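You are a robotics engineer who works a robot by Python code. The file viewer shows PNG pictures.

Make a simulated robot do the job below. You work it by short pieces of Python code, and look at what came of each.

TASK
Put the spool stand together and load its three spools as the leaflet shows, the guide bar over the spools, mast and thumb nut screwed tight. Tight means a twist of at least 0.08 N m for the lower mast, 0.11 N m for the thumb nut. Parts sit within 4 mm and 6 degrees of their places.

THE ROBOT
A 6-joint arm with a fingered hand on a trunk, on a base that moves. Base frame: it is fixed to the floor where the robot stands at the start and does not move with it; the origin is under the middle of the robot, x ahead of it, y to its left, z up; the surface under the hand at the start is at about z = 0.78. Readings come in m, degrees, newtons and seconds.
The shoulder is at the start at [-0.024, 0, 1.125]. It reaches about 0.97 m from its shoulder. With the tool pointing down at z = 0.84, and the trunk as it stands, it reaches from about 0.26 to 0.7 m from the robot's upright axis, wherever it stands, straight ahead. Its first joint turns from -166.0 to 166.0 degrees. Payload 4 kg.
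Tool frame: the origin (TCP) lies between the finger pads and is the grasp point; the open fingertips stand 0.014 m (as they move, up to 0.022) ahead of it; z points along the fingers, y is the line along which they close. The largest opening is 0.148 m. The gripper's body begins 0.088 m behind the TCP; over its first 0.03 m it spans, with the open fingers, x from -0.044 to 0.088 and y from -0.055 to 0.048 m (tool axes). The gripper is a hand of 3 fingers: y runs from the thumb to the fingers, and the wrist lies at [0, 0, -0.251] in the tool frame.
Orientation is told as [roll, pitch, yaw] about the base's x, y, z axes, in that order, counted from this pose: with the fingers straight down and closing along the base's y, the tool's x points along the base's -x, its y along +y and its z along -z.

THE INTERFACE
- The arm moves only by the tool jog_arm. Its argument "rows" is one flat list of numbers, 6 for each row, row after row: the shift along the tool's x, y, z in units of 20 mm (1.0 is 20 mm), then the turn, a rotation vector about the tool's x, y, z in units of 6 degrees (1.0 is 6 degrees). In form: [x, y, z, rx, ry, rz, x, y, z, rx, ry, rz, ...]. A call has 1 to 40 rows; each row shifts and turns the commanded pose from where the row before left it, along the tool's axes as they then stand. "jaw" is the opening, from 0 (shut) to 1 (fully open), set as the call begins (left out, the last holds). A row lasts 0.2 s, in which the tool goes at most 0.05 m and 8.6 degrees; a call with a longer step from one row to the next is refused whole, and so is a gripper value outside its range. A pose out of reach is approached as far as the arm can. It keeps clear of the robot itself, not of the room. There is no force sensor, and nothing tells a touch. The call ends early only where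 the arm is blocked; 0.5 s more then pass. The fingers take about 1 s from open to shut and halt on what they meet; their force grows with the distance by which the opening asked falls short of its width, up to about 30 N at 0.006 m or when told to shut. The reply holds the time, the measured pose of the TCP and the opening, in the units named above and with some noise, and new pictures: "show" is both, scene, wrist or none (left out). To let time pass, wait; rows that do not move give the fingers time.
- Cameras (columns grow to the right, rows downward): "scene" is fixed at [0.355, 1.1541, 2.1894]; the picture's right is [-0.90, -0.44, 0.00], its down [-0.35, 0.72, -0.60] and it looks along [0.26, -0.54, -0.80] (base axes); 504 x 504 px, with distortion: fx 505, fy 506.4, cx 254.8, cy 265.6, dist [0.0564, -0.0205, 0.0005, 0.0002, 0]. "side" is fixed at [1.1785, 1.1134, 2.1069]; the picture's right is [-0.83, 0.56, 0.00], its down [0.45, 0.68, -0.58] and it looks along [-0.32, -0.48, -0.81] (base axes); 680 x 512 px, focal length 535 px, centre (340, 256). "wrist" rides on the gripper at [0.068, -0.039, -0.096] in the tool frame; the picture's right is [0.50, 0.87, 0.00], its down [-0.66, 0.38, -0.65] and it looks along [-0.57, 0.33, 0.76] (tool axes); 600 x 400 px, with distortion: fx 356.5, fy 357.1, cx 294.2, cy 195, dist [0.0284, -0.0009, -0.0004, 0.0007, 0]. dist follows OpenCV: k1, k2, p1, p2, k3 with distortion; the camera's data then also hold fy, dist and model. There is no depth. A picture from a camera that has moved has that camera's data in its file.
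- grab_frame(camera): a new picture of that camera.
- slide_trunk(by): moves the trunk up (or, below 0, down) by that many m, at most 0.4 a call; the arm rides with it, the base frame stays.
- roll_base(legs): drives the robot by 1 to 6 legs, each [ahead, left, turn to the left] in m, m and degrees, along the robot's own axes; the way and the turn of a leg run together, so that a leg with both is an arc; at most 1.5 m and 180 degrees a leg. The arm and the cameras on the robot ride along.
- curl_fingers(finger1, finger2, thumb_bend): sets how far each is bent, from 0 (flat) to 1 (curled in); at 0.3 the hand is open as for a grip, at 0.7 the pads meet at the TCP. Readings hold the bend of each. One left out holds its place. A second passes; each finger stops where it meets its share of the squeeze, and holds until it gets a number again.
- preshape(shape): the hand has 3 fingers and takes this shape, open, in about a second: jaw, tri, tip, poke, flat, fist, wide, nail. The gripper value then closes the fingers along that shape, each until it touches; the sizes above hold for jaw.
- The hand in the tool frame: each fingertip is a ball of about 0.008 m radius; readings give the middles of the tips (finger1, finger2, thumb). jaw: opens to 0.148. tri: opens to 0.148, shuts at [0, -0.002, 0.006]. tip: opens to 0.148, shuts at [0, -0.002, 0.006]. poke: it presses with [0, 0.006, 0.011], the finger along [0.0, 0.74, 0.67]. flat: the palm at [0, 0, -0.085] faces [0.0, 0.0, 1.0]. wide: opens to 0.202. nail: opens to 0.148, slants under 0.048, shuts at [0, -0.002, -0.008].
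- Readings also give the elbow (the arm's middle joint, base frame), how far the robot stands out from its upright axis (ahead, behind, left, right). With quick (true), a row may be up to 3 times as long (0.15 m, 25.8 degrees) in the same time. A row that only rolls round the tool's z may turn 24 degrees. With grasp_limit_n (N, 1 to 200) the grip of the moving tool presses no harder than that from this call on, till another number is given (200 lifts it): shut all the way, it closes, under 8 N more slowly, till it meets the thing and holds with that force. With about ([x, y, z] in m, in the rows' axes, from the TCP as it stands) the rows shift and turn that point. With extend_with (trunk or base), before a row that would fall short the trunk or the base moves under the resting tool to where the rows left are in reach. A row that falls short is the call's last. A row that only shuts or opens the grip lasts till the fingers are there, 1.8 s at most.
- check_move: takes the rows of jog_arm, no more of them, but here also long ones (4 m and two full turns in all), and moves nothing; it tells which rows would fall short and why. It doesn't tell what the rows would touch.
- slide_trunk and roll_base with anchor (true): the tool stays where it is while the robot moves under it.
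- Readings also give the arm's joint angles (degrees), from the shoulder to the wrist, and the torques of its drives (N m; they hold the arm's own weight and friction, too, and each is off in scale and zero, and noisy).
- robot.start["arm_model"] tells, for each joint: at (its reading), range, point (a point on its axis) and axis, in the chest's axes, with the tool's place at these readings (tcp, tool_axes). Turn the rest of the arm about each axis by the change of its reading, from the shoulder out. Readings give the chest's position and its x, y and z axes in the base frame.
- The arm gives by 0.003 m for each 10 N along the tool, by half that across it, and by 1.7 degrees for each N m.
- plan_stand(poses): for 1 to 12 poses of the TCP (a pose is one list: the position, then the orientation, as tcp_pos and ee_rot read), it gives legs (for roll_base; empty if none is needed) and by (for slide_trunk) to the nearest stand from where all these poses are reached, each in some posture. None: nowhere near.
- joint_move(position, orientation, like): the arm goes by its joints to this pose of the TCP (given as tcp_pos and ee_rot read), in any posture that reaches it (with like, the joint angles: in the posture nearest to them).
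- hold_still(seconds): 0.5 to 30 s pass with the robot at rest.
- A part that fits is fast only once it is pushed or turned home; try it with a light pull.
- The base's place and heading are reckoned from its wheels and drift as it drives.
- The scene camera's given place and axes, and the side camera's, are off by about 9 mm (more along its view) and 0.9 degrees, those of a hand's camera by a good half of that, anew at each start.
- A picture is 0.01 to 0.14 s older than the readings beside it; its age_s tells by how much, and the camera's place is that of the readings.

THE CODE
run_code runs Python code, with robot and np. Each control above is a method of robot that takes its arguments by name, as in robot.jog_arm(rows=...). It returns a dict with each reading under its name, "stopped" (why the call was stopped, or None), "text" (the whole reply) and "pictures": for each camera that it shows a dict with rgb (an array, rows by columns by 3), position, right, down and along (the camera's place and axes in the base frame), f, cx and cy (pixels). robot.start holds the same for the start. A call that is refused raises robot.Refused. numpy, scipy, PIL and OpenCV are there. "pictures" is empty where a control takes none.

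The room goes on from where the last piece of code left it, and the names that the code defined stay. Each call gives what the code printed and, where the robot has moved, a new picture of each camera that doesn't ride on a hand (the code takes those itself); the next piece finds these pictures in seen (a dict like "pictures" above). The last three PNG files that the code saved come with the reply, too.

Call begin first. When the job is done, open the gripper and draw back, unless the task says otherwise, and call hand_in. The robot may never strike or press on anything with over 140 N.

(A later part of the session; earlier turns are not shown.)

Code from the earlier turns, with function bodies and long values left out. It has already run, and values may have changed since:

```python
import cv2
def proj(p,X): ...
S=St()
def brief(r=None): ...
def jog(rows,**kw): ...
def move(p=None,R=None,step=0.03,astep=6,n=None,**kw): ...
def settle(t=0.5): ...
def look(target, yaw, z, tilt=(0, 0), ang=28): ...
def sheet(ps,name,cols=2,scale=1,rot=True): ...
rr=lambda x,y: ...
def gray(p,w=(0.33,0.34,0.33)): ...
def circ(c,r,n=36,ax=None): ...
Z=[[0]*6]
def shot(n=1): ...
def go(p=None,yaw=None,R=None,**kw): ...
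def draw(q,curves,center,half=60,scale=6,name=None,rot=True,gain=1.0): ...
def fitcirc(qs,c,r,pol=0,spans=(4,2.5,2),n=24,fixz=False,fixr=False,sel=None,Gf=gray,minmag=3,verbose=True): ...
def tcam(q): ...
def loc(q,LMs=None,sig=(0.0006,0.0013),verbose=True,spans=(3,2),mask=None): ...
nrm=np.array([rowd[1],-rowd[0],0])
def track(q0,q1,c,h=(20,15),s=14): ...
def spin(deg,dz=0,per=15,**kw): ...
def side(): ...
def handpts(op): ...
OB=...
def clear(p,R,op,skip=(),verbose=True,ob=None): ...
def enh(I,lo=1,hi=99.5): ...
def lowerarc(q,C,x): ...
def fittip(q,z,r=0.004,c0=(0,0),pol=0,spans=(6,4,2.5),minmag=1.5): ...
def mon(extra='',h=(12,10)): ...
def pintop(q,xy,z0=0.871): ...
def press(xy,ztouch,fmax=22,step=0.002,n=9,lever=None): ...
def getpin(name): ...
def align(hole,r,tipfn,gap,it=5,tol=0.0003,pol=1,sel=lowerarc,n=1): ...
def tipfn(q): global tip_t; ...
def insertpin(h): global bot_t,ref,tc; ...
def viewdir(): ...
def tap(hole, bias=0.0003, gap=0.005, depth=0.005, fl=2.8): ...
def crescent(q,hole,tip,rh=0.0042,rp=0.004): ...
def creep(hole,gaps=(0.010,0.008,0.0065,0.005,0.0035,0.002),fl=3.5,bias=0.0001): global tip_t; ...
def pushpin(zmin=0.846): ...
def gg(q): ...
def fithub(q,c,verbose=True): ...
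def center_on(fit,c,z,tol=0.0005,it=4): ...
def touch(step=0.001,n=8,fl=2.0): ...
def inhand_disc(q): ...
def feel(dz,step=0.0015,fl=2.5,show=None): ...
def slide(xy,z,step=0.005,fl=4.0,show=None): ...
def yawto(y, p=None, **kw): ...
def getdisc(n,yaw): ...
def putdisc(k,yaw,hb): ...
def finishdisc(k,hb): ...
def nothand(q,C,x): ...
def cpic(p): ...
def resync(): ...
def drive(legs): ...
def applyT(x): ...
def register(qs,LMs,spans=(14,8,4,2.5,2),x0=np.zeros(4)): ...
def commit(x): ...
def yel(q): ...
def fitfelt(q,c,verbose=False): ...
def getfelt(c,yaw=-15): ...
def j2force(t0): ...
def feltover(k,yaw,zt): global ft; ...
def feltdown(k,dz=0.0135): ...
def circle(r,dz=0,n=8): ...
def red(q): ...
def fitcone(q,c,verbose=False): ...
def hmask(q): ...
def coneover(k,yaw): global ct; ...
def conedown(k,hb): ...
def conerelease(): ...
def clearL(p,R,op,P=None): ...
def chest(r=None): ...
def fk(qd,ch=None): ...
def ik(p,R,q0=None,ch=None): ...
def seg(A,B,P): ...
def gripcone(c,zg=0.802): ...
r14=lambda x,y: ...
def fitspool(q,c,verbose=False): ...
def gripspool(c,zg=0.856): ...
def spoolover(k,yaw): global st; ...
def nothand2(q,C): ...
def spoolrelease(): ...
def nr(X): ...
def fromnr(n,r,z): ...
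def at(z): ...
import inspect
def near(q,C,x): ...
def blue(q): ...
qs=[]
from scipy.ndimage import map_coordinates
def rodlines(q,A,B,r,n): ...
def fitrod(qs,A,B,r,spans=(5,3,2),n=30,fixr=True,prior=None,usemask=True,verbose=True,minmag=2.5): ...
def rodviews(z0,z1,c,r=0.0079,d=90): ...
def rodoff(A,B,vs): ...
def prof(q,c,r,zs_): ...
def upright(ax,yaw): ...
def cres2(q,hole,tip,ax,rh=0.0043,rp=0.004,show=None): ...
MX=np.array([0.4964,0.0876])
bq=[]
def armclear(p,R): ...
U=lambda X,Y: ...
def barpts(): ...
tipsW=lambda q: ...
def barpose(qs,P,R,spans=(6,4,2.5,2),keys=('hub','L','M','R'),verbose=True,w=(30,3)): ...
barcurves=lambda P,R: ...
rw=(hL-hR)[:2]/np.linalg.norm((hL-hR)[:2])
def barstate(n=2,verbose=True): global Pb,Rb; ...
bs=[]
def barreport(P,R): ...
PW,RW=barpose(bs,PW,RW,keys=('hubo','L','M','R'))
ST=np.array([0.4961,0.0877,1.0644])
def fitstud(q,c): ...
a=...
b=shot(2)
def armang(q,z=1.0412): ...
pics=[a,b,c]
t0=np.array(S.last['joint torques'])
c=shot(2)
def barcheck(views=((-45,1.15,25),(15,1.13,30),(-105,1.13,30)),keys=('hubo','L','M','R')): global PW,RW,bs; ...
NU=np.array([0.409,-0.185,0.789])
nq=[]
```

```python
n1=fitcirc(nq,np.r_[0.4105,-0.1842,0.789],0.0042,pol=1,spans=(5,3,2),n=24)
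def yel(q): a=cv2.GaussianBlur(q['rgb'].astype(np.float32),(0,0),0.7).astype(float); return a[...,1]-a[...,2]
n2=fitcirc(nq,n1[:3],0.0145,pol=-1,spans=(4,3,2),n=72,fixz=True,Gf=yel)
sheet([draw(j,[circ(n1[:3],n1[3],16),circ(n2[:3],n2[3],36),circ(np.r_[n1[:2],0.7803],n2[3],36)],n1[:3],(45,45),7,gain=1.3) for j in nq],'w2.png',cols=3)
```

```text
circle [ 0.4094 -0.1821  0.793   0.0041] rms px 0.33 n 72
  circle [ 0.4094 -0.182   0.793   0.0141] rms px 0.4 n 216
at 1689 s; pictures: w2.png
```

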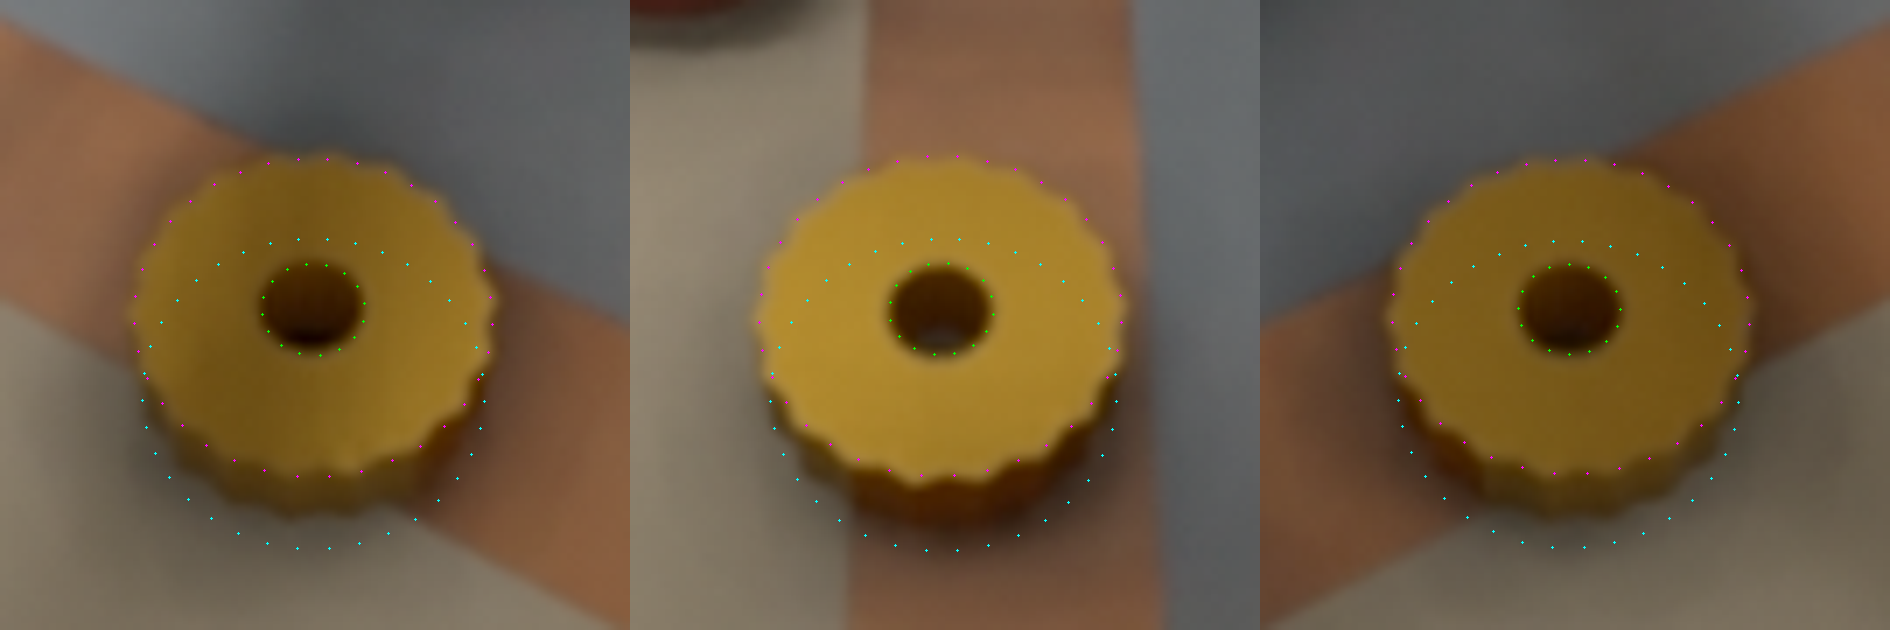

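```python
L=[draw(j,[],n1[:3],(30,30),8,gain=1.4) for j in qs[:2]]
L.append(draw(bq[0],[],rr(196,140),(30,30),8)); L.append(draw(bq[1],[],rr(96,315),(30,30),8)); L.append(draw(bq[1],[],rr(110,218),(30,30),8)); L.append(draw(bq[2],[],rr(480,205),(30,30),8))
sheet(L,'w2.png',cols=3)
```

```text
at 1689 s; pictures: w2.png
```

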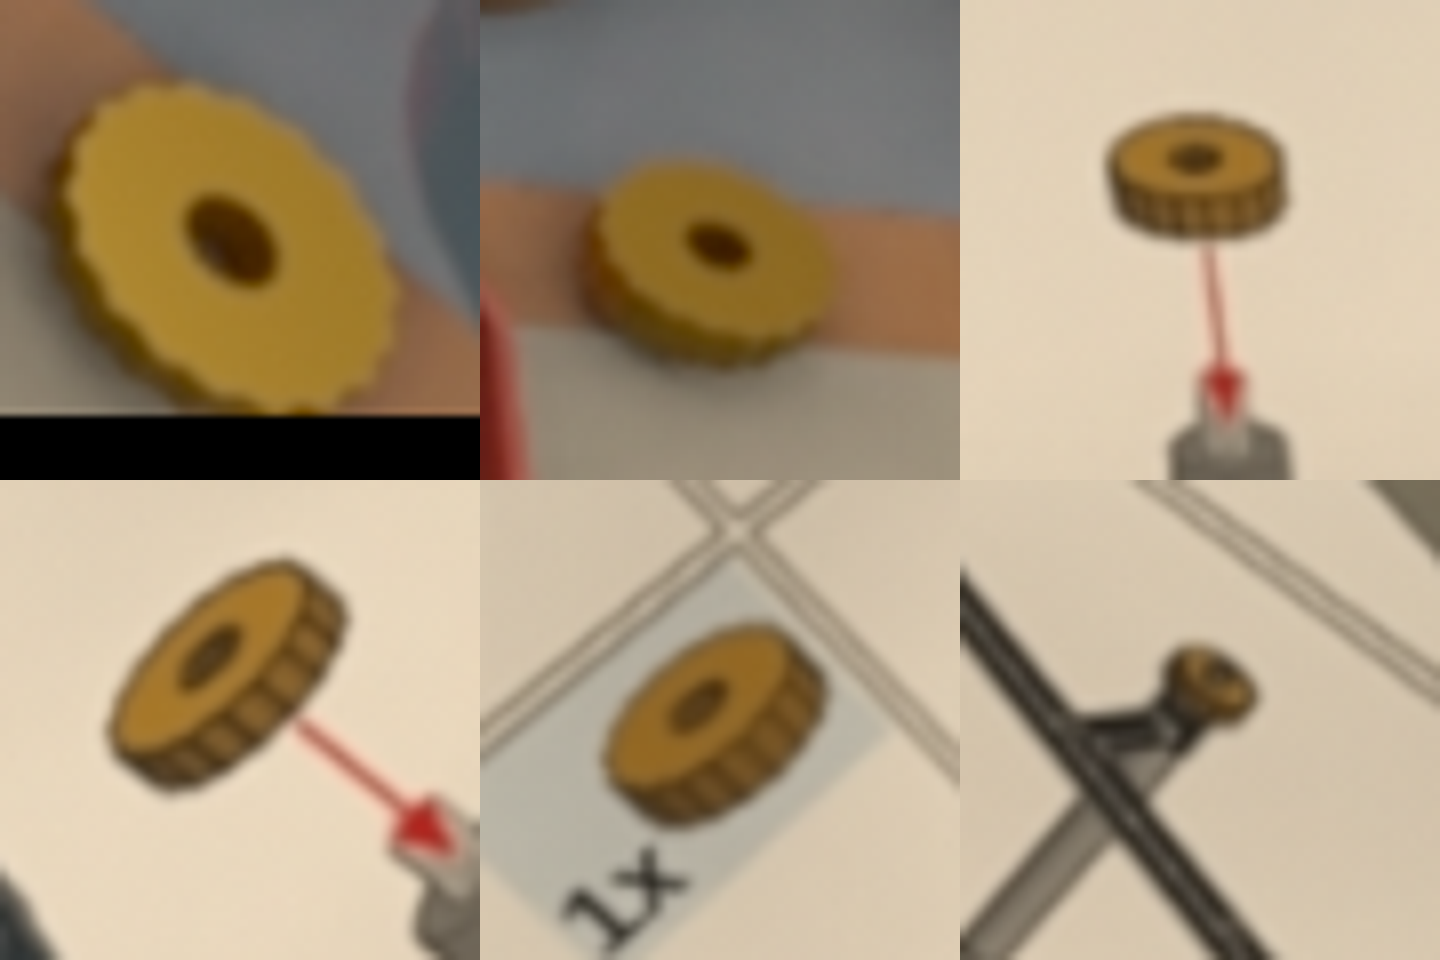

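```python
NU=n1[:3].copy(); resync(); jog(Z*3,jaw=0.27)
yawto(-85,np.r_[NU[:2],0.85],step=0.02)
def fitnut(q,c,verbose=False):
    a=fitcirc([q],c,0.0041,pol=1,spans=(6,4,2.5,2),fixz=True,fixr=True,n=24,verbose=verbose); return a[:3]
q,h=center_on(fitnut,NU,0.818,tol=0.0006); print(h)
go(np.r_[(S.p+S.off)[:2],0.802],step=0.005); settle(); a=shot(2); h=fitnut(a,h,True); print(a['P'],((h-a['P'])*1000).round(1))
nt=fitcirc([tcam(a)],a['R'].T@(h-a['P']),0.0141,pol=-1,spans=(4,3,2),n=72,fixr=True,Gf=yel)
draw(a,[circ(h,0.0041,16),circ(h,0.0141)],(300,170),(150,120),4,'w.png',gain=1.3)
```

```text
err [-0.9  0.3  0.3]
 err [-0.7 -0.3  0.9]
 err [ 0.3  0.1 -0.1]
[ 0.4085 -0.1821  0.793 ]
  circle [ 0.4097 -0.1818  0.793   0.0041] rms px 0.23 n 24
[ 0.4092 -0.182   0.8023] [ 0.5  0.2 -9.3]
  circle [0.0004 0.0004 0.0089 0.0141] rms px 0.47 n 67
at 1700 s; pictures: scene, side, w.png
```

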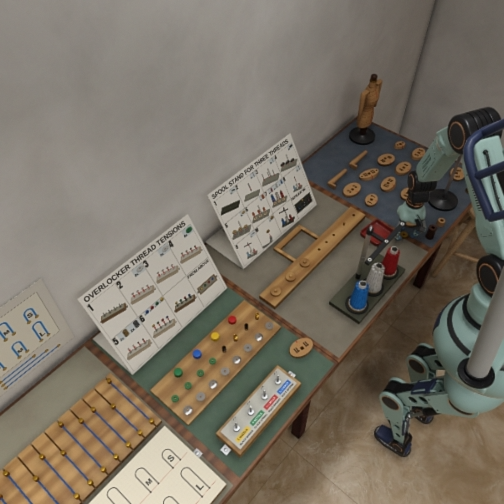

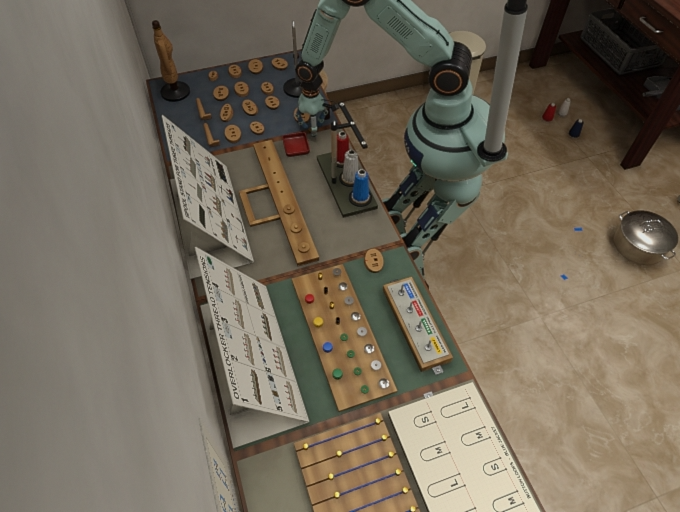

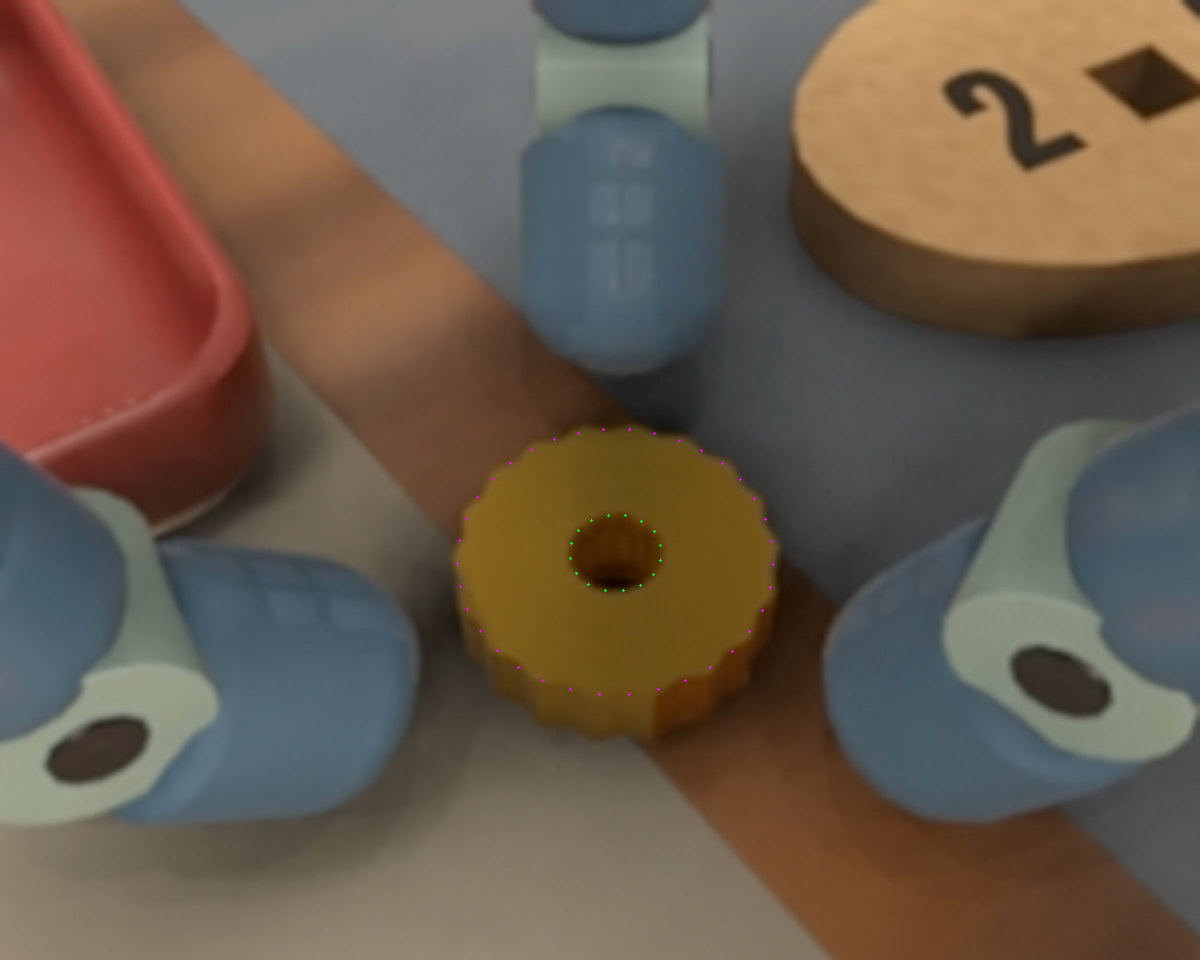

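```python
move(S.p-[0,0,0.003]); ok=feel(0.004,step=0.001,fl=2.0); settle(); a=shot(2); print(a['P'])
if not ok: move(S.p+[0,0,0.0012]); settle(); a=shot(2); print(a['P'])
jog(Z*6,jaw=0,grasp_limit_n=8); settle(); b=shot(2); print(S.last['opening'],S.last['fingertips'])
move(S.p+[0,0,0.03],step=0.006); settle(); c=shot(3); print(S.last['opening'],S.last['fingertips'])
def nutpose(q,c0,verbose=True):
    T=tcam(q); o=fitcirc([T],c0,0.0141,pol=-1,spans=(4,3,2),n=72,fixr=True,fixz=True,Gf=yel,verbose=verbose)[:3]; i=fitcirc([T],o,0.0041,pol=1,spans=(4,2.5,2),fixz=True,fixr=True,n=24,verbose=verbose)[:3]; return o,i
zt=a['P'][2]-0.7932
out=[]
for j in(a,b,c):
    o,i=nutpose(j,np.r_[0,0,zt]); out.append(draw(tcam(j),[circ(i,0.0041,16),circ(o,0.0141)],(294,165),(70,70),4,gain=1.4))
sheet(out,'w.png',cols=3)
```

```text
feel [(0.7974, -0.8), (0.7971, -0.0), (0.7972, -0.7), (0.7949, 3.8)]
[ 0.409  -0.1823  0.7959]
[ 0.4091 -0.1823  0.7959]
0.0266 [[0.0174, 0.0104, 0.005], [-0.0174, 0.0107, 0.0062], [0.0002, -0.0196, 0.0058]]
0.0275 [[0.0174, 0.0104, 0.005], [-0.0174, 0.0107, 0.0062], [0.0002, -0.0196, 0.0058]]
  circle [-0.0002  0.0005  0.0027  0.0141] rms px 0.46 n 66
  circle [-0.0002  0.0005  0.0027  0.0041] rms px 0.25 n 24
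  circle [ 0.0002 -0.0004  0.0027  0.0141] rms px 0.73 n 57
  circle [ 0.0002 -0.0004  0.0027  0.0041] rms px 0.4 n 24
  circle [ 0.0003 -0.0003  0.0027  0.0141] rms px 0.66 n 49
  circle [-0.0001 -0.0001  0.0027  0.0041] rms px 0.28 n 24
at 1709 s; pictures: scene, side, w.png
```

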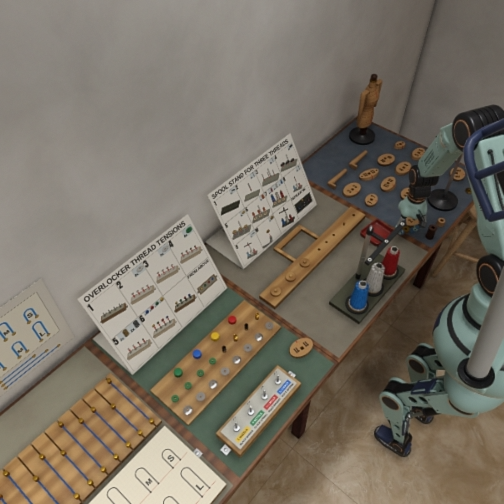

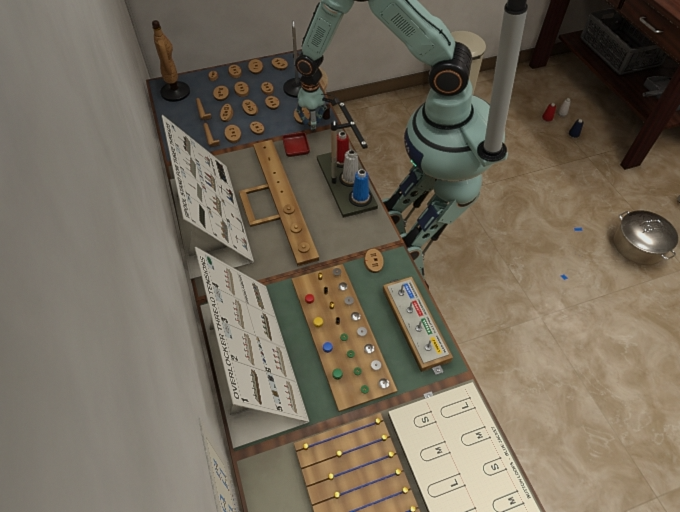

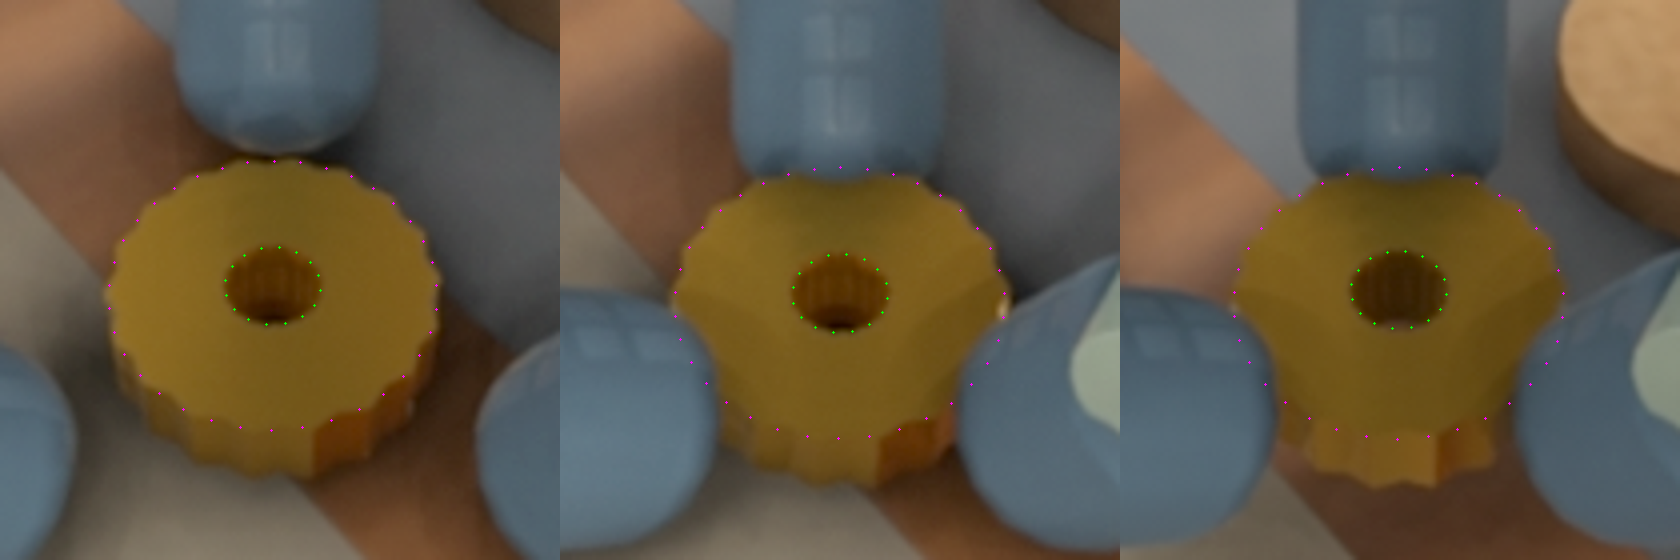

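```python
nt=i.copy(); nb=nt+[0,0,0.012]
go(np.r_[(S.p+S.off)[:2],1.13],step=0.025); yawto(-45.2,np.r_[ST[:2],1.13],step=0.025)
go(ST+[0,0,0.028]-S.R@nb,step=0.01)
def meas_stud(q):
    hh=fitcirc([q],np.r_[ST[:2]-[0.0007,0],1.0504],0.0099,pol=0,spans=(6,4,2.5,2),fixz=True,fixr=True,n=48,sel=near)[:3]
    s=fitcirc([q],np.r_[hh[:2]+[0.0008,-0.0002],ST[2]],0.003,pol=0,spans=(3,2),fixz=True,fixr=True,n=24,minmag=2)[:3]
    return hh,s
settle(); q=shot(3); hh,s=meas_stud(q); o,nt=nutpose(q,nt); nb=nt+[0,0,0.012]; print(q['P']+q['R']@nb-s,hh-s)
draw(q,[circ(hh,0.0099),circ(s,0.003,12),q['P']+circ(nt,0.0041,16)@q['R'].T,q['P']+circ(o,0.0141)@q['R'].T],(294,120),(100,110),4,'w.png',gain=1.4)
```

```text
circle [0.4949 0.0876 1.0504 0.0099] rms px 0.66 n 23
  circle [0.4955 0.0872 1.0644 0.003 ] rms px 0.48 n 24
  circle [ 0.     -0.0002  0.0027  0.0141] rms px 0.54 n 57
  circle [-0.0002 -0.0001  0.0027  0.0041] rms px 0.5 n 24
[0.0004 0.0022 0.028 ] [-0.0006  0.0004 -0.014 ]
at 1717 s; pictures: scene, side, w.png
```

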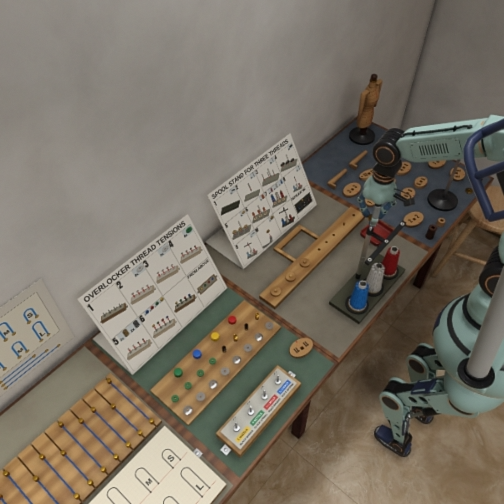

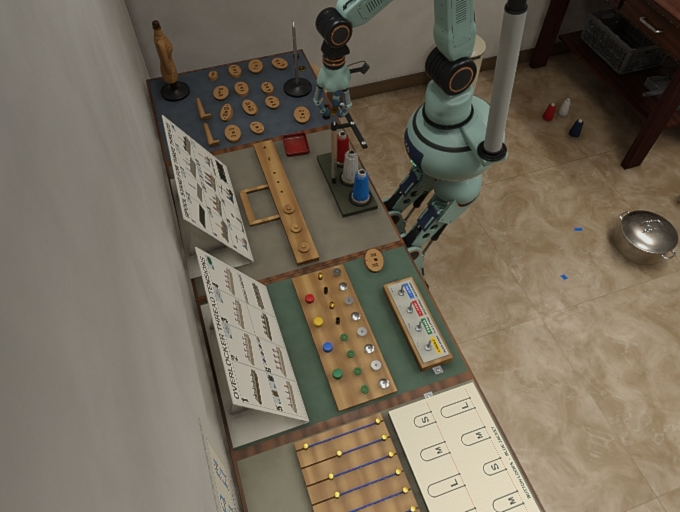

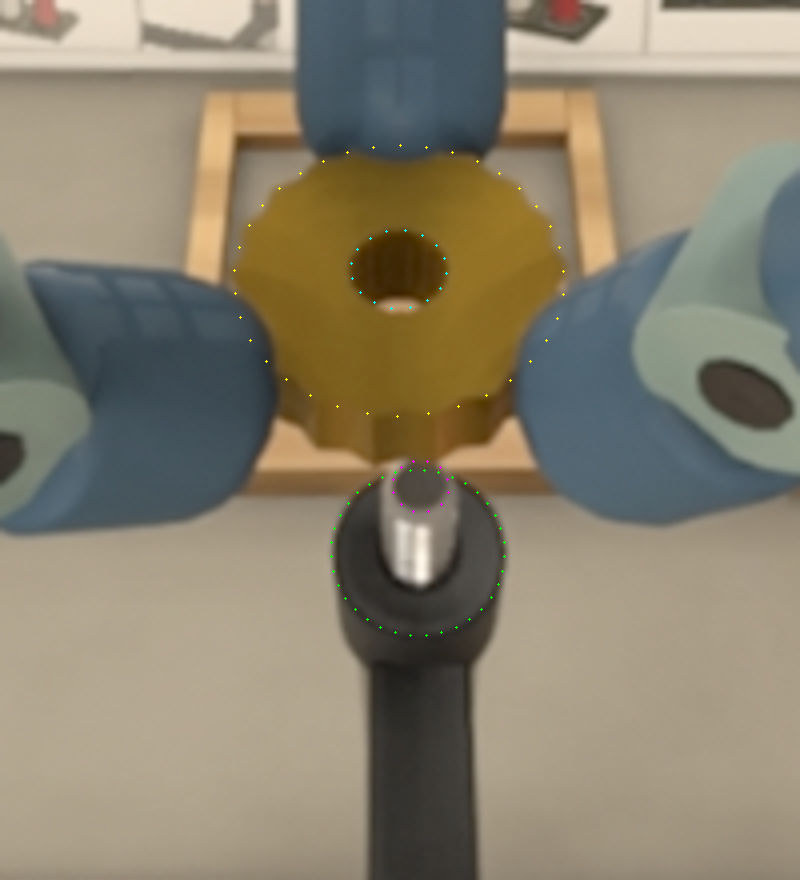

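```python
dhs=np.array([0.0007,-0.0003,0.014]); e=q['P']+q['R']@nb-s; pics=[]
for g in(0.026,0.018,0.011,0.006,0.003):
    move(S.p+np.r_[-e[:2]*(0.8 if np.abs(e[:2]).max()>0.0002 else 0),g-e[2]],step=0.005); settle(); q=shot(3)
    hh=fitcirc([q],hh,0.0099,pol=0,spans=(4,2.5,2),fixz=True,fixr=True,n=60,sel=near,minmag=1.5)[:3]
    if g>0.02: s=fitcirc([q],hh+dhs,0.003,pol=0,spans=(3,2),fixz=True,fixr=True,n=24,minmag=2)[:3]; print('stud-hub',(s-hh)*1000)
    o,nt=nutpose(q,nt,False); nb=np.r_[(nt[:2]+o[:2])/2,nt[2]+0.012]; e=q['P']+q['R']@nb-hh-dhs; print('err',(e*1000).round(2),'nut',(nb*1000).round(1))
    pics.append(draw(q,[circ(hh,0.0099),circ(hh+dhs,0.003,12),q['P']+circ(nt,0.0041,16)@q['R'].T],(294,125),(45,80),4,gain=1.6))
sheet(pics,'w.png',cols=5)
```

```text
circle [0.4956 0.0881 1.0504 0.0099] rms px 0.67 n 28
  circle [0.4966 0.0877 1.0644 0.003 ] rms px 0.45 n 17
stud-hub [ 0.9814 -0.3408 14.    ]
err [ 0.16  0.06 24.09] nut [-0.1 -0.1 14.7]
  circle [0.4963 0.0876 1.0504 0.0099] rms px 0.72 n 28
err [ 1.1  -0.11 17.86] nut [-0.1 -0.2 14.7]
  circle [0.4959 0.088  1.0504 0.0099] rms px 0.68 n 28
err [-0.15 -0.47 12.52] nut [-0.1 -0.2 14.7]
  circle [0.4961 0.0873 1.0504 0.0099] rms px 0.69 n 28
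err [ 0.06 -0.43  5.54] nut [-0.  -0.1 14.7]
  circle [0.4948 0.0881 1.0504 0.0099] rms px 0.81 n 28
err [0.   0.3  3.27] nut [-0.1 -0.1 14.7]
at 1722 s; pictures: scene, side, w.png
```

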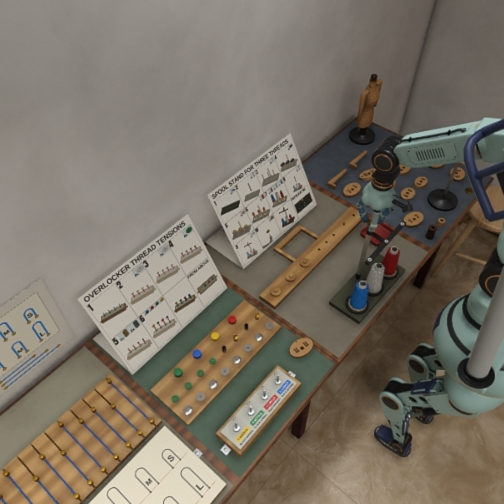

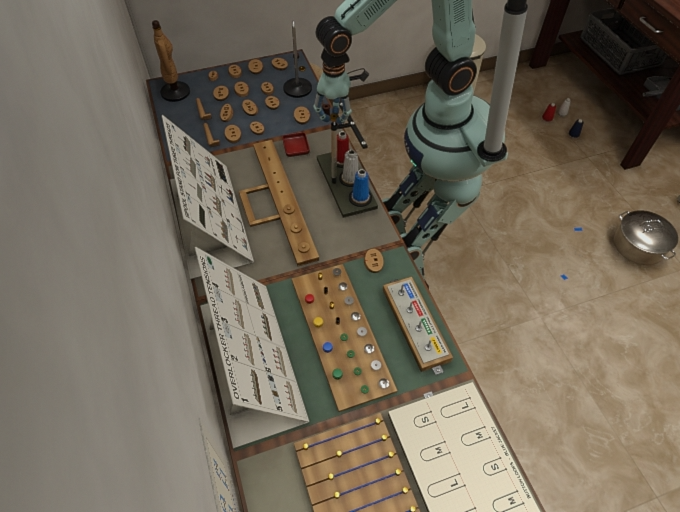

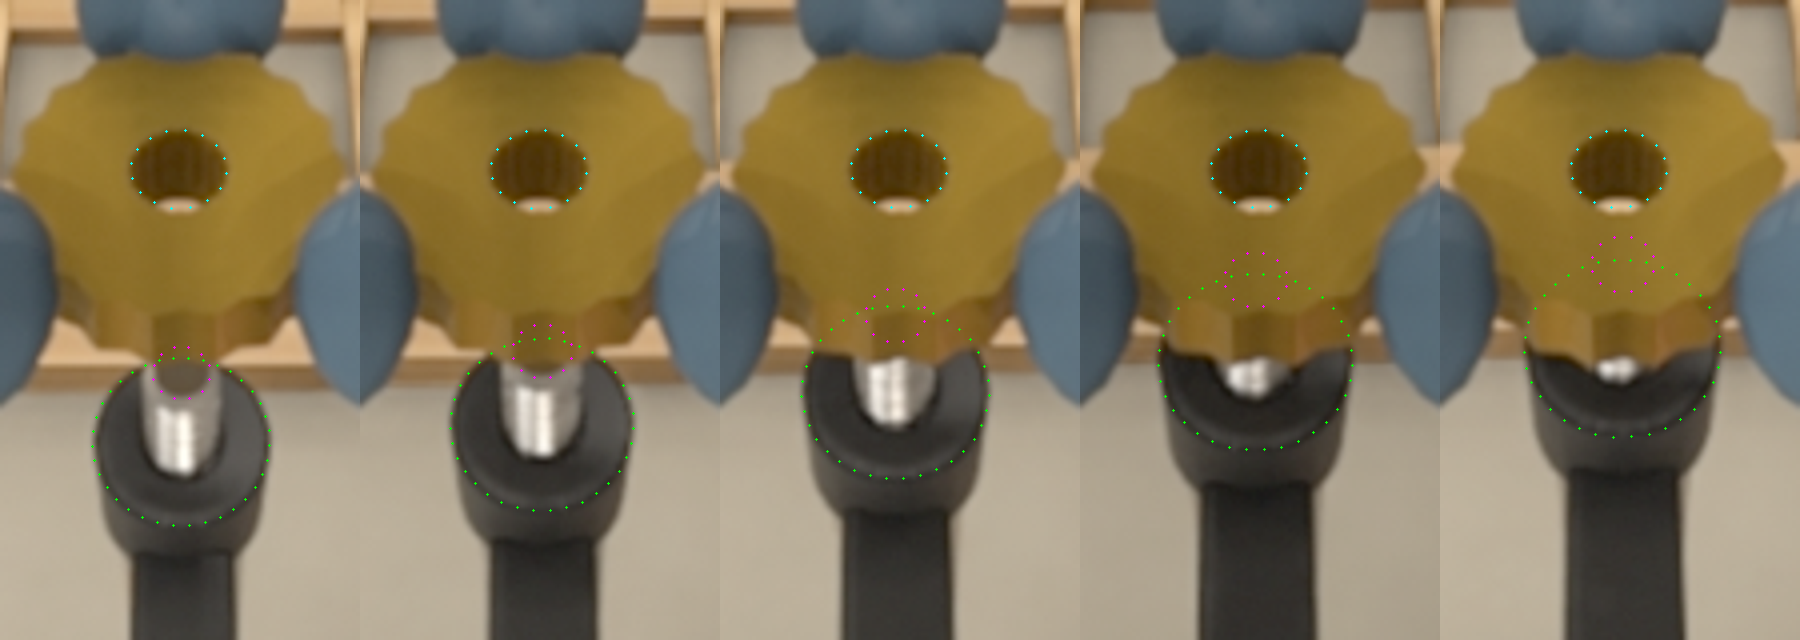

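```python
settle(); t0=np.array(S.last['joint torques']); q5=q; pics=[]
for i in range(14):
    move(S.p-[0,0,0.0012]); settle(); q=shot(1); f=j2force(t0[1]); print('nut bottom - stud top',round(((q['P']+q['R']@nb)[2]-ST[2])*1000,1),(q['P'][:2]*1000).round(1),'f',round(f,1),side(),track(q5,q,(294,162),(16,14),s=6)[0])
    pics.append(draw(q,[],(294,135),(45,65),3,gain=1.6))
    if f>2.5: break
sheet(pics,'w.png',cols=7)
```

```text
nut bottom - stud top 1.9 [495.9  87.6] f -0.4 0.1 [ 1.1 -0.9]
nut bottom - stud top 1.1 [497.   87.1] f -0.3 0.2 [ 0.1 -0. ]
nut bottom - stud top -1.5 [495.9  88. ] f -0.8 0.1 [0.2 0.9]
nut bottom - stud top -3.2 [495.4  87.1] f -1.0 0.0 [-0.1  1. ]
nut bottom - stud top -3.9 [495.7  87.9] f -0.5 0.1 [-0.2 -2.3]
nut bottom - stud top -4.5 [495.3  88.2] f -0.7 0.1 [-0.2 -2.2]
nut bottom - stud top -5.6 [496.6  87.3] f -1.4 0.3 [-1.  -0.5]
nut bottom - stud top -7.2 [496.4  87.3] f -0.6 0.2 [-0.5 -0.7]
nut bottom - stud top -8.1 [494.5  87.5] f -0.5 0.3 [-0.5 -0.7]
nut bottom - stud top -9.7 [495.5  87.2] f -2.3 0.8 [0.1 6. ]
nut bottom - stud top -10.0 [495.7  87.3] f -0.0 0.4 [0.1 6. ]
nut bottom - stud top -11.3 [496.6  87.2] f 1.1 0.5 [-0.1  6. ]
nut bottom - stud top -11.6 [496.1  87.9] f 3.9 0.3 [-0.7  4.4]
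at 1736 s; pictures: scene, side, w.png
```

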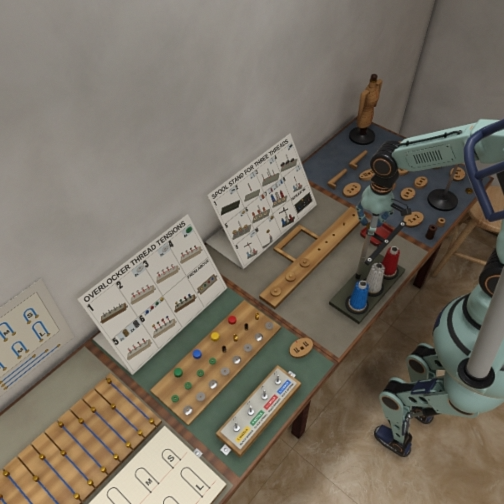

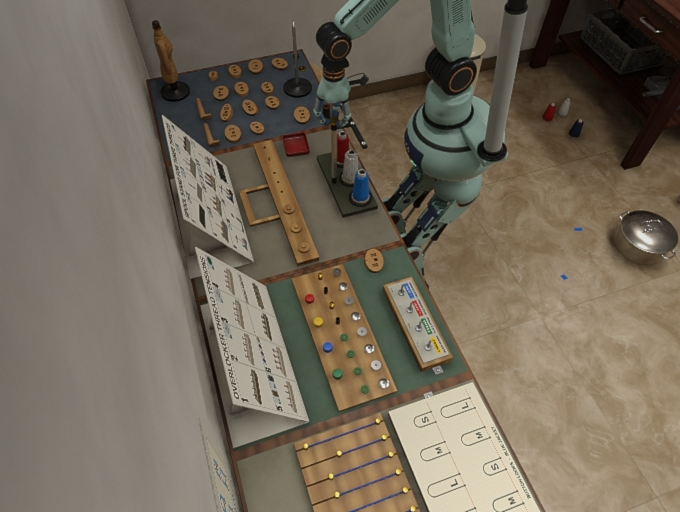

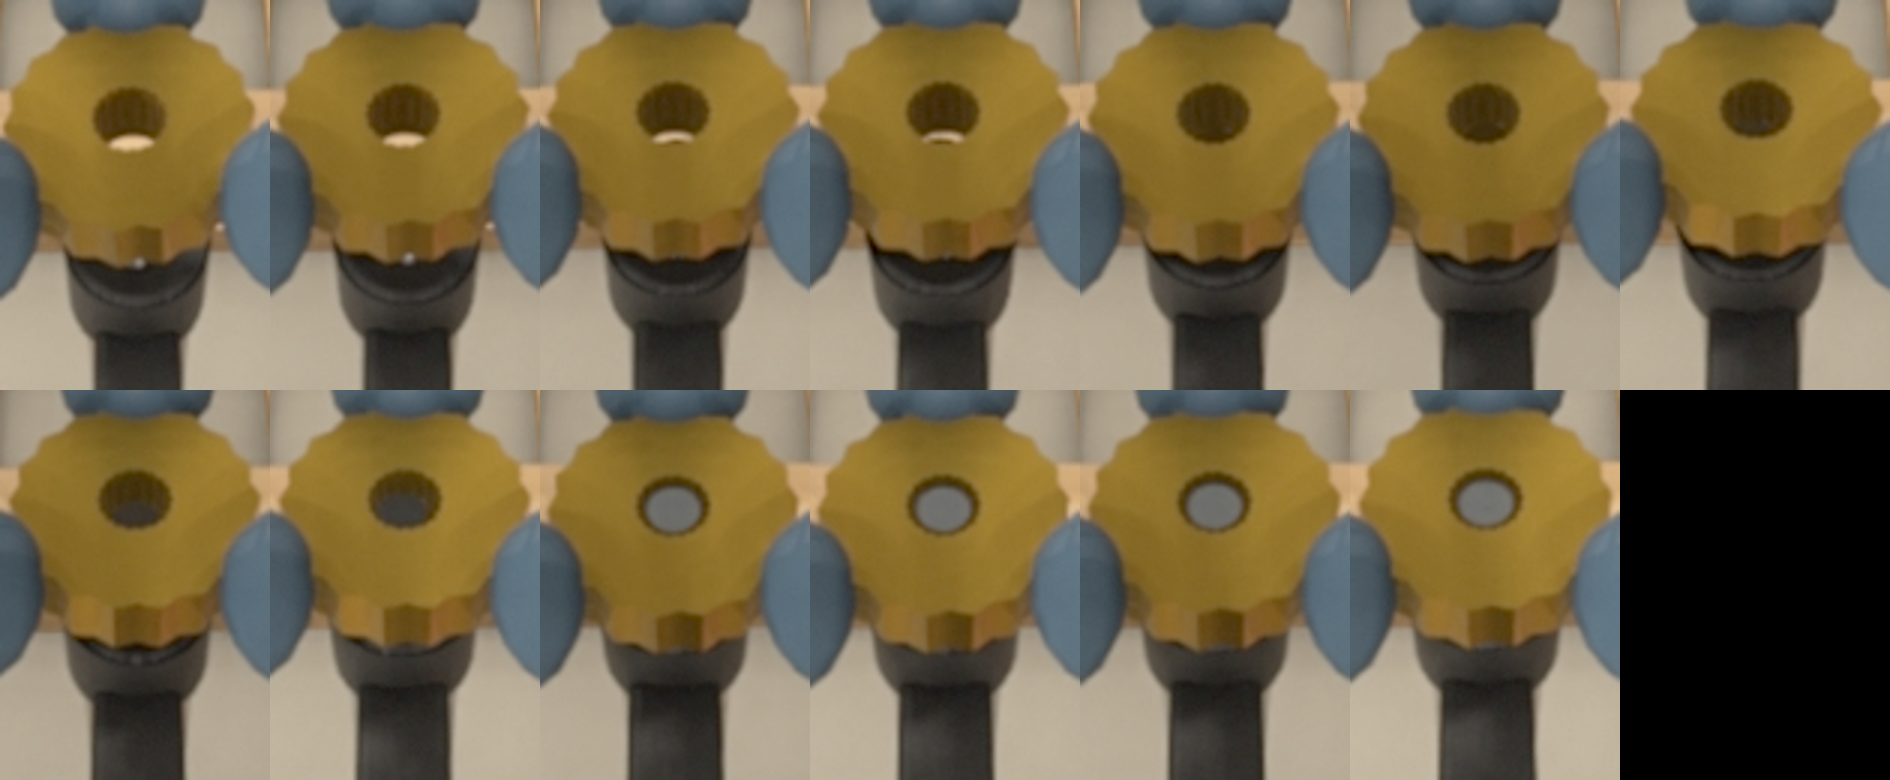

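```python
move(S.p+[0,0,0.0018]); jog(Z*3,jaw=0.28); settle(); q=shot(3)
def nutmeas(q,z):
    o=fitcirc([q],np.r_[ST[:2],z],0.0141,pol=-1,spans=(6,4,3,2),n=72,fixr=True,fixz=True,Gf=yel,verbose=False)[:3]; return o
vs=[q]
for d in(-90,90,90,-90):
    spin(d,per=22); settle(); vs.append(shot(2))
o=fitcirc(vs,np.r_[ST[:2],1.0655],0.0141,pol=-1,spans=(6,4,3,2),n=72,fixr=True,Gf=yel); Pm=np.mean([v['P'] for v in vs],0); print('P',Pm,'off',((o[:3]-Pm)*1000).round(1))
ot=fitcirc([tcam(v) for v in vs],np.r_[0,0,Pm[2]-o[2]],0.0141,pol=-1,spans=(6,4,3,2),n=72,fixr=True,Gf=yel)
print([armang(v) for v in(vs[0],vs[2],vs[4])]); brief()
sheet([draw(v,[circ(o[:3],0.0141)],(294,130),(70,110),3,gain=1.5) for v in vs[:4]],'w.png',cols=4)
```

```text
circle [0.4959 0.0875 1.066  0.0141] rms px 0.71 n 303
P [0.4964 0.0876 1.0674] off [-0.6 -0.1 -1.4]
  circle [-0.0001 -0.0006  0.0023  0.0141] rms px 0.87 n 312
[(np.float64(0.61), np.float64(0.1), 11.5), (np.float64(0.54), np.float64(-0.8), 11.5), (np.float64(0.6), np.float64(-0.5), 11.5)]
t 1745.5 p [0.4916, 0.0856, 1.0663] e [-0.1, 0.0, -45.3] op 0.0413 q [-6.8, -0.2, 0.0, 119.1, -1.1, 53.6, -52.8] stop None
at 1746 s; pictures: scene, side, w.png
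```

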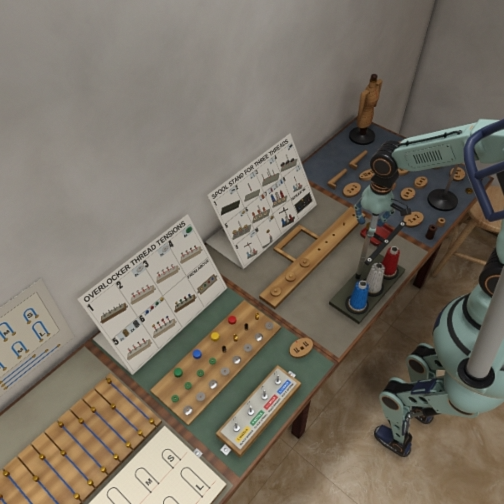

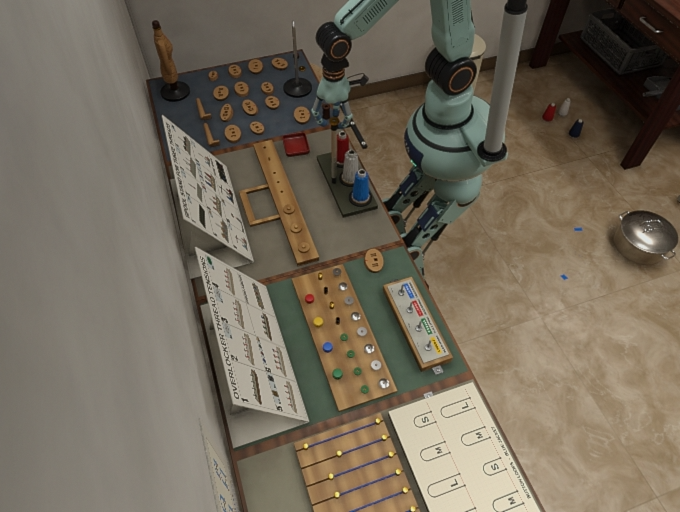

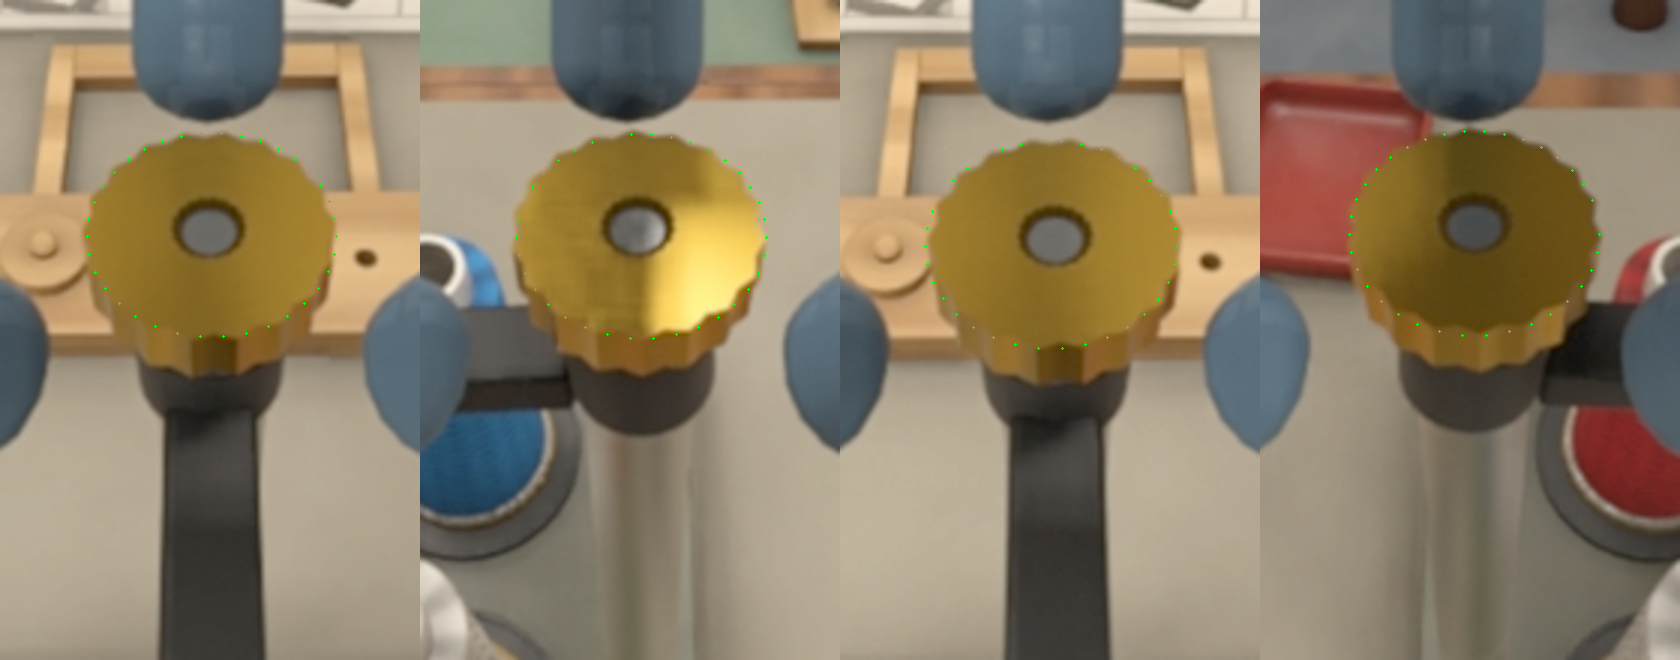

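```python
move(S.p+[-0.0004,0,0]); znut=1.0657; turned=0
def nutstroke(total=180,stepd=30,lim=6,thr=0.05):
    global turned,znut,t0
    spin(-total/2,per=22); settle(); t0=np.array(S.last['joint torques']); z0=S.p[2]
    jog(Z*4,jaw=0,grasp_limit_n=lim); out=[];done=0;hit=False
    for i in range(int(round(total/stepd))):
        spin(stepd,z0-0.00125*(done+stepd)/360-S.p[2]); done+=stepd; t=S.last['joint torques']; out.append((round(S.last['joint angles'][6]),t[6],side()))
        if abs(t[6])>thr or side()>6: hit=True;break
    op=S.last['opening']; jog(Z*3,jaw=0.28); spin(total/2-done,per=22); settle(); q=shot(2); turned+=done; znut-=0.00125*done/360
    o=nutmeas(q,znut); e=o-q['P']; print('op',op,out); print('   turned',turned,'nut off',(e*1000).round(1),'arm',[float(v) for v in armang(q)])
    return hit,q,e
pics=[]
for k in range(3):
    hit,q,e=nutstroke(); pics.append(draw(q,[],(294,130),(70,110),3,gain=1.5))
    if hit or abs(armang(q)[0]-0.6)>1.5: break
sheet(pics,'w.png',cols=4)
```

```text
op 0.025 [(-113, 0.03, 0.6), (-83, -0.02, 1.0), (-53, 0.04, 1.4), (-23, -0.02, 1.2), (7, 0.01, 0.5), (37, -0.02, 0.3)]
   turned 180 nut off [ 0.1 -0.2 -3.5] arm [0.62, 0.3, 11.6]
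op 0.0255 [(-113, -0.01, 1.0), (-83, 0.03, 1.2), (-52, 0.0, 0.3), (-23, -0.02, 1.7), (7, 0.04, 1.2), (37, -0.01, 1.2)]
   turned 360 nut off [-0.5  0.1 -3.6] arm [0.63, -0.3, 11.5]
op 0.0249 [(-113, -0.01, 2.2), (-83, 0.0, 0.8), (-53, -0.01, 0.9), (-23, 0.07, 0.1)]
   turned 480 nut off [ 0.6  0.6 -3. ] arm [0.53, -0.2, 11.5]
at 1782 s; pictures: scene, side, w.png
```

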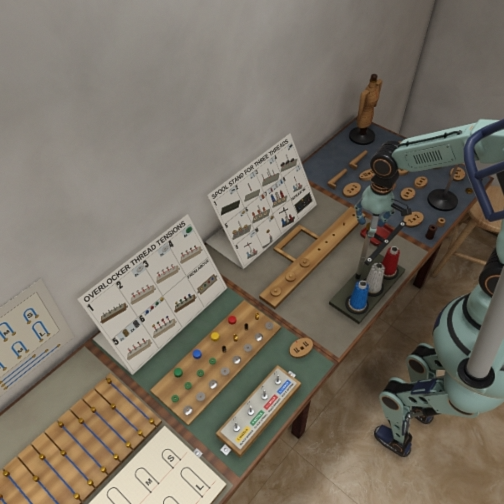

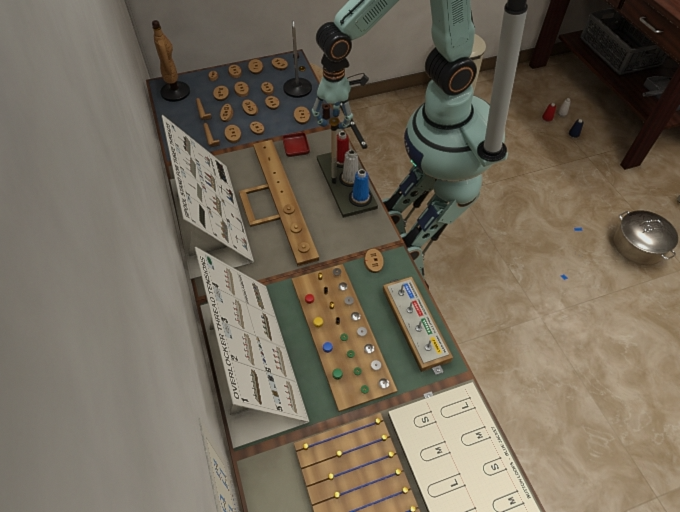

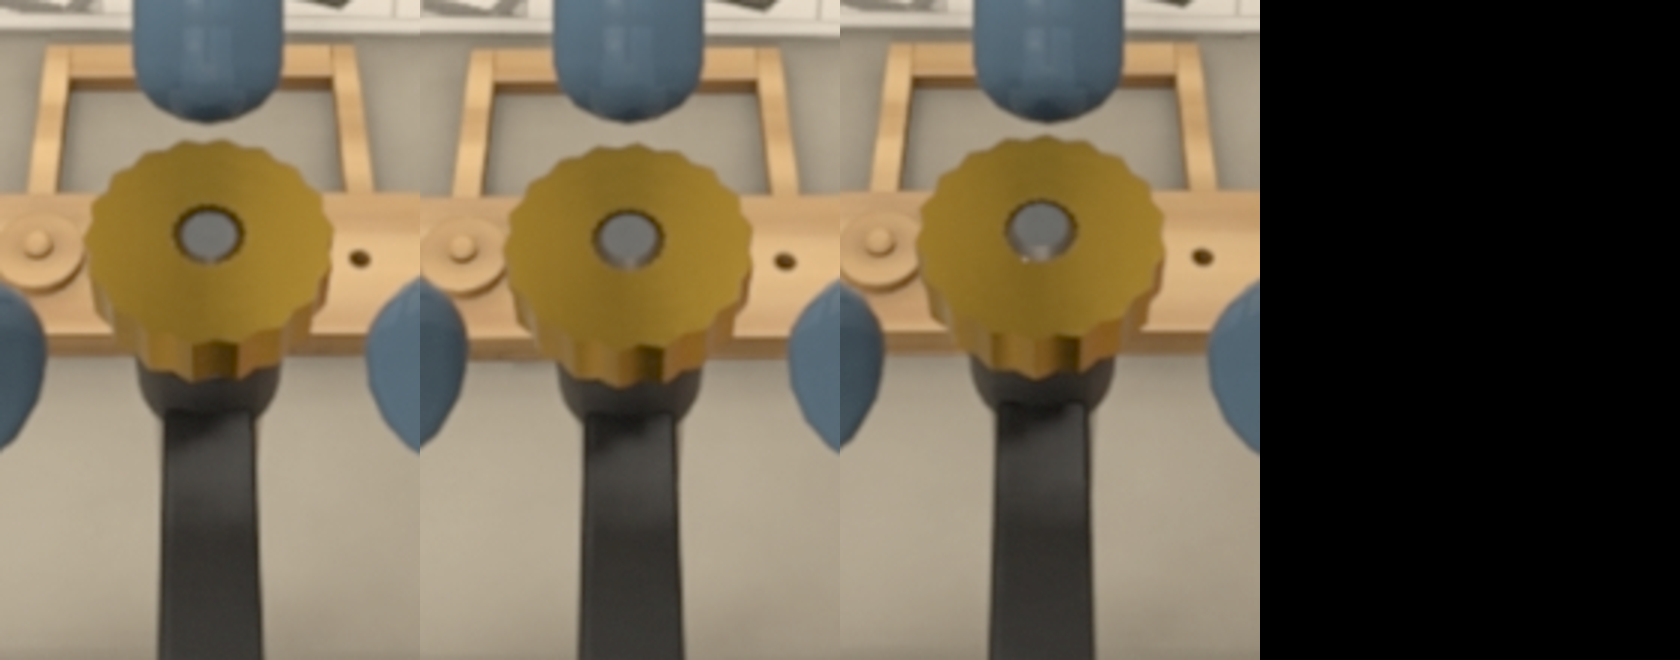

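```python
def t7(n=3):
    v=[]
    for i in range(n): v.append(settle()['joint torques'][6])
    return float(np.mean(v))
src=inspect.getsource(nutstroke).replace("if abs(t[6])>thr or side()>6: hit=True;break","if (t[6]>thr and t7(2)>thr) or side()>6: out.append(S.last['joint torques'][6]);hit=True;break"); exec(src)
move(S.p+[0,0.0002,-0.001]); pics=[]
for k in range(4):
    hit,q,e=nutstroke(total=120,stepd=20); pics.append(draw(q,[],(294,130),(70,110),3,gain=1.5))
    if hit or abs(armang(q)[0]-0.6)>1.5: break
sheet(pics,'w.png',cols=4)
```

```text
op 0.0225 [(-92, 0.03, 0.4), (-73, 0.01, 0.3), (-52, -0.02, 0.7), (-32, -0.01, 0.3), (-12, 0.01, 0.5), (7, 0.01, 1.0)]
   turned 600 nut off [ 0.2 -0.1 -1.8] arm [0.52, 0.2, 11.6]
op 0.0239 [(-92, 0.03, 1.2), (-72, 0.01, 2.3), (-52, 0.02, 0.9), (-32, 0.0, 0.5), (-12, -0.01, 1.3), (8, 0.03, 0.4)]
   turned 720 nut off [ 0.8 -0.1 -1.8] arm [0.46, 0.2, 11.6]
op 0.0232 [(-92, 0.02, 1.4), (-72, 0.03, 0.8), (-52, 0.0, 1.7), (-32, -0.01, 2.7), (-12, 0.03, 1.0), (8, -0.03, 0.4)]
   turned 840 nut off [ 0.2  0.3 -3.4] arm [0.63, 0.1, 11.6]
op 0.0249 [(-92, 0.02, 0.3), (-72, 0.01, 0.0), (-52, 0.02, 1.0), (-32, 0.0, 0.2), (-12, 0.02, 0.1), (8, -0.01, 0.3)]
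   turned 960 nut off [-0.3 -0.  -1.2] arm [0.43, -0.0, 11.5]
at 1827 s; pictures: scene, side, w.png
```

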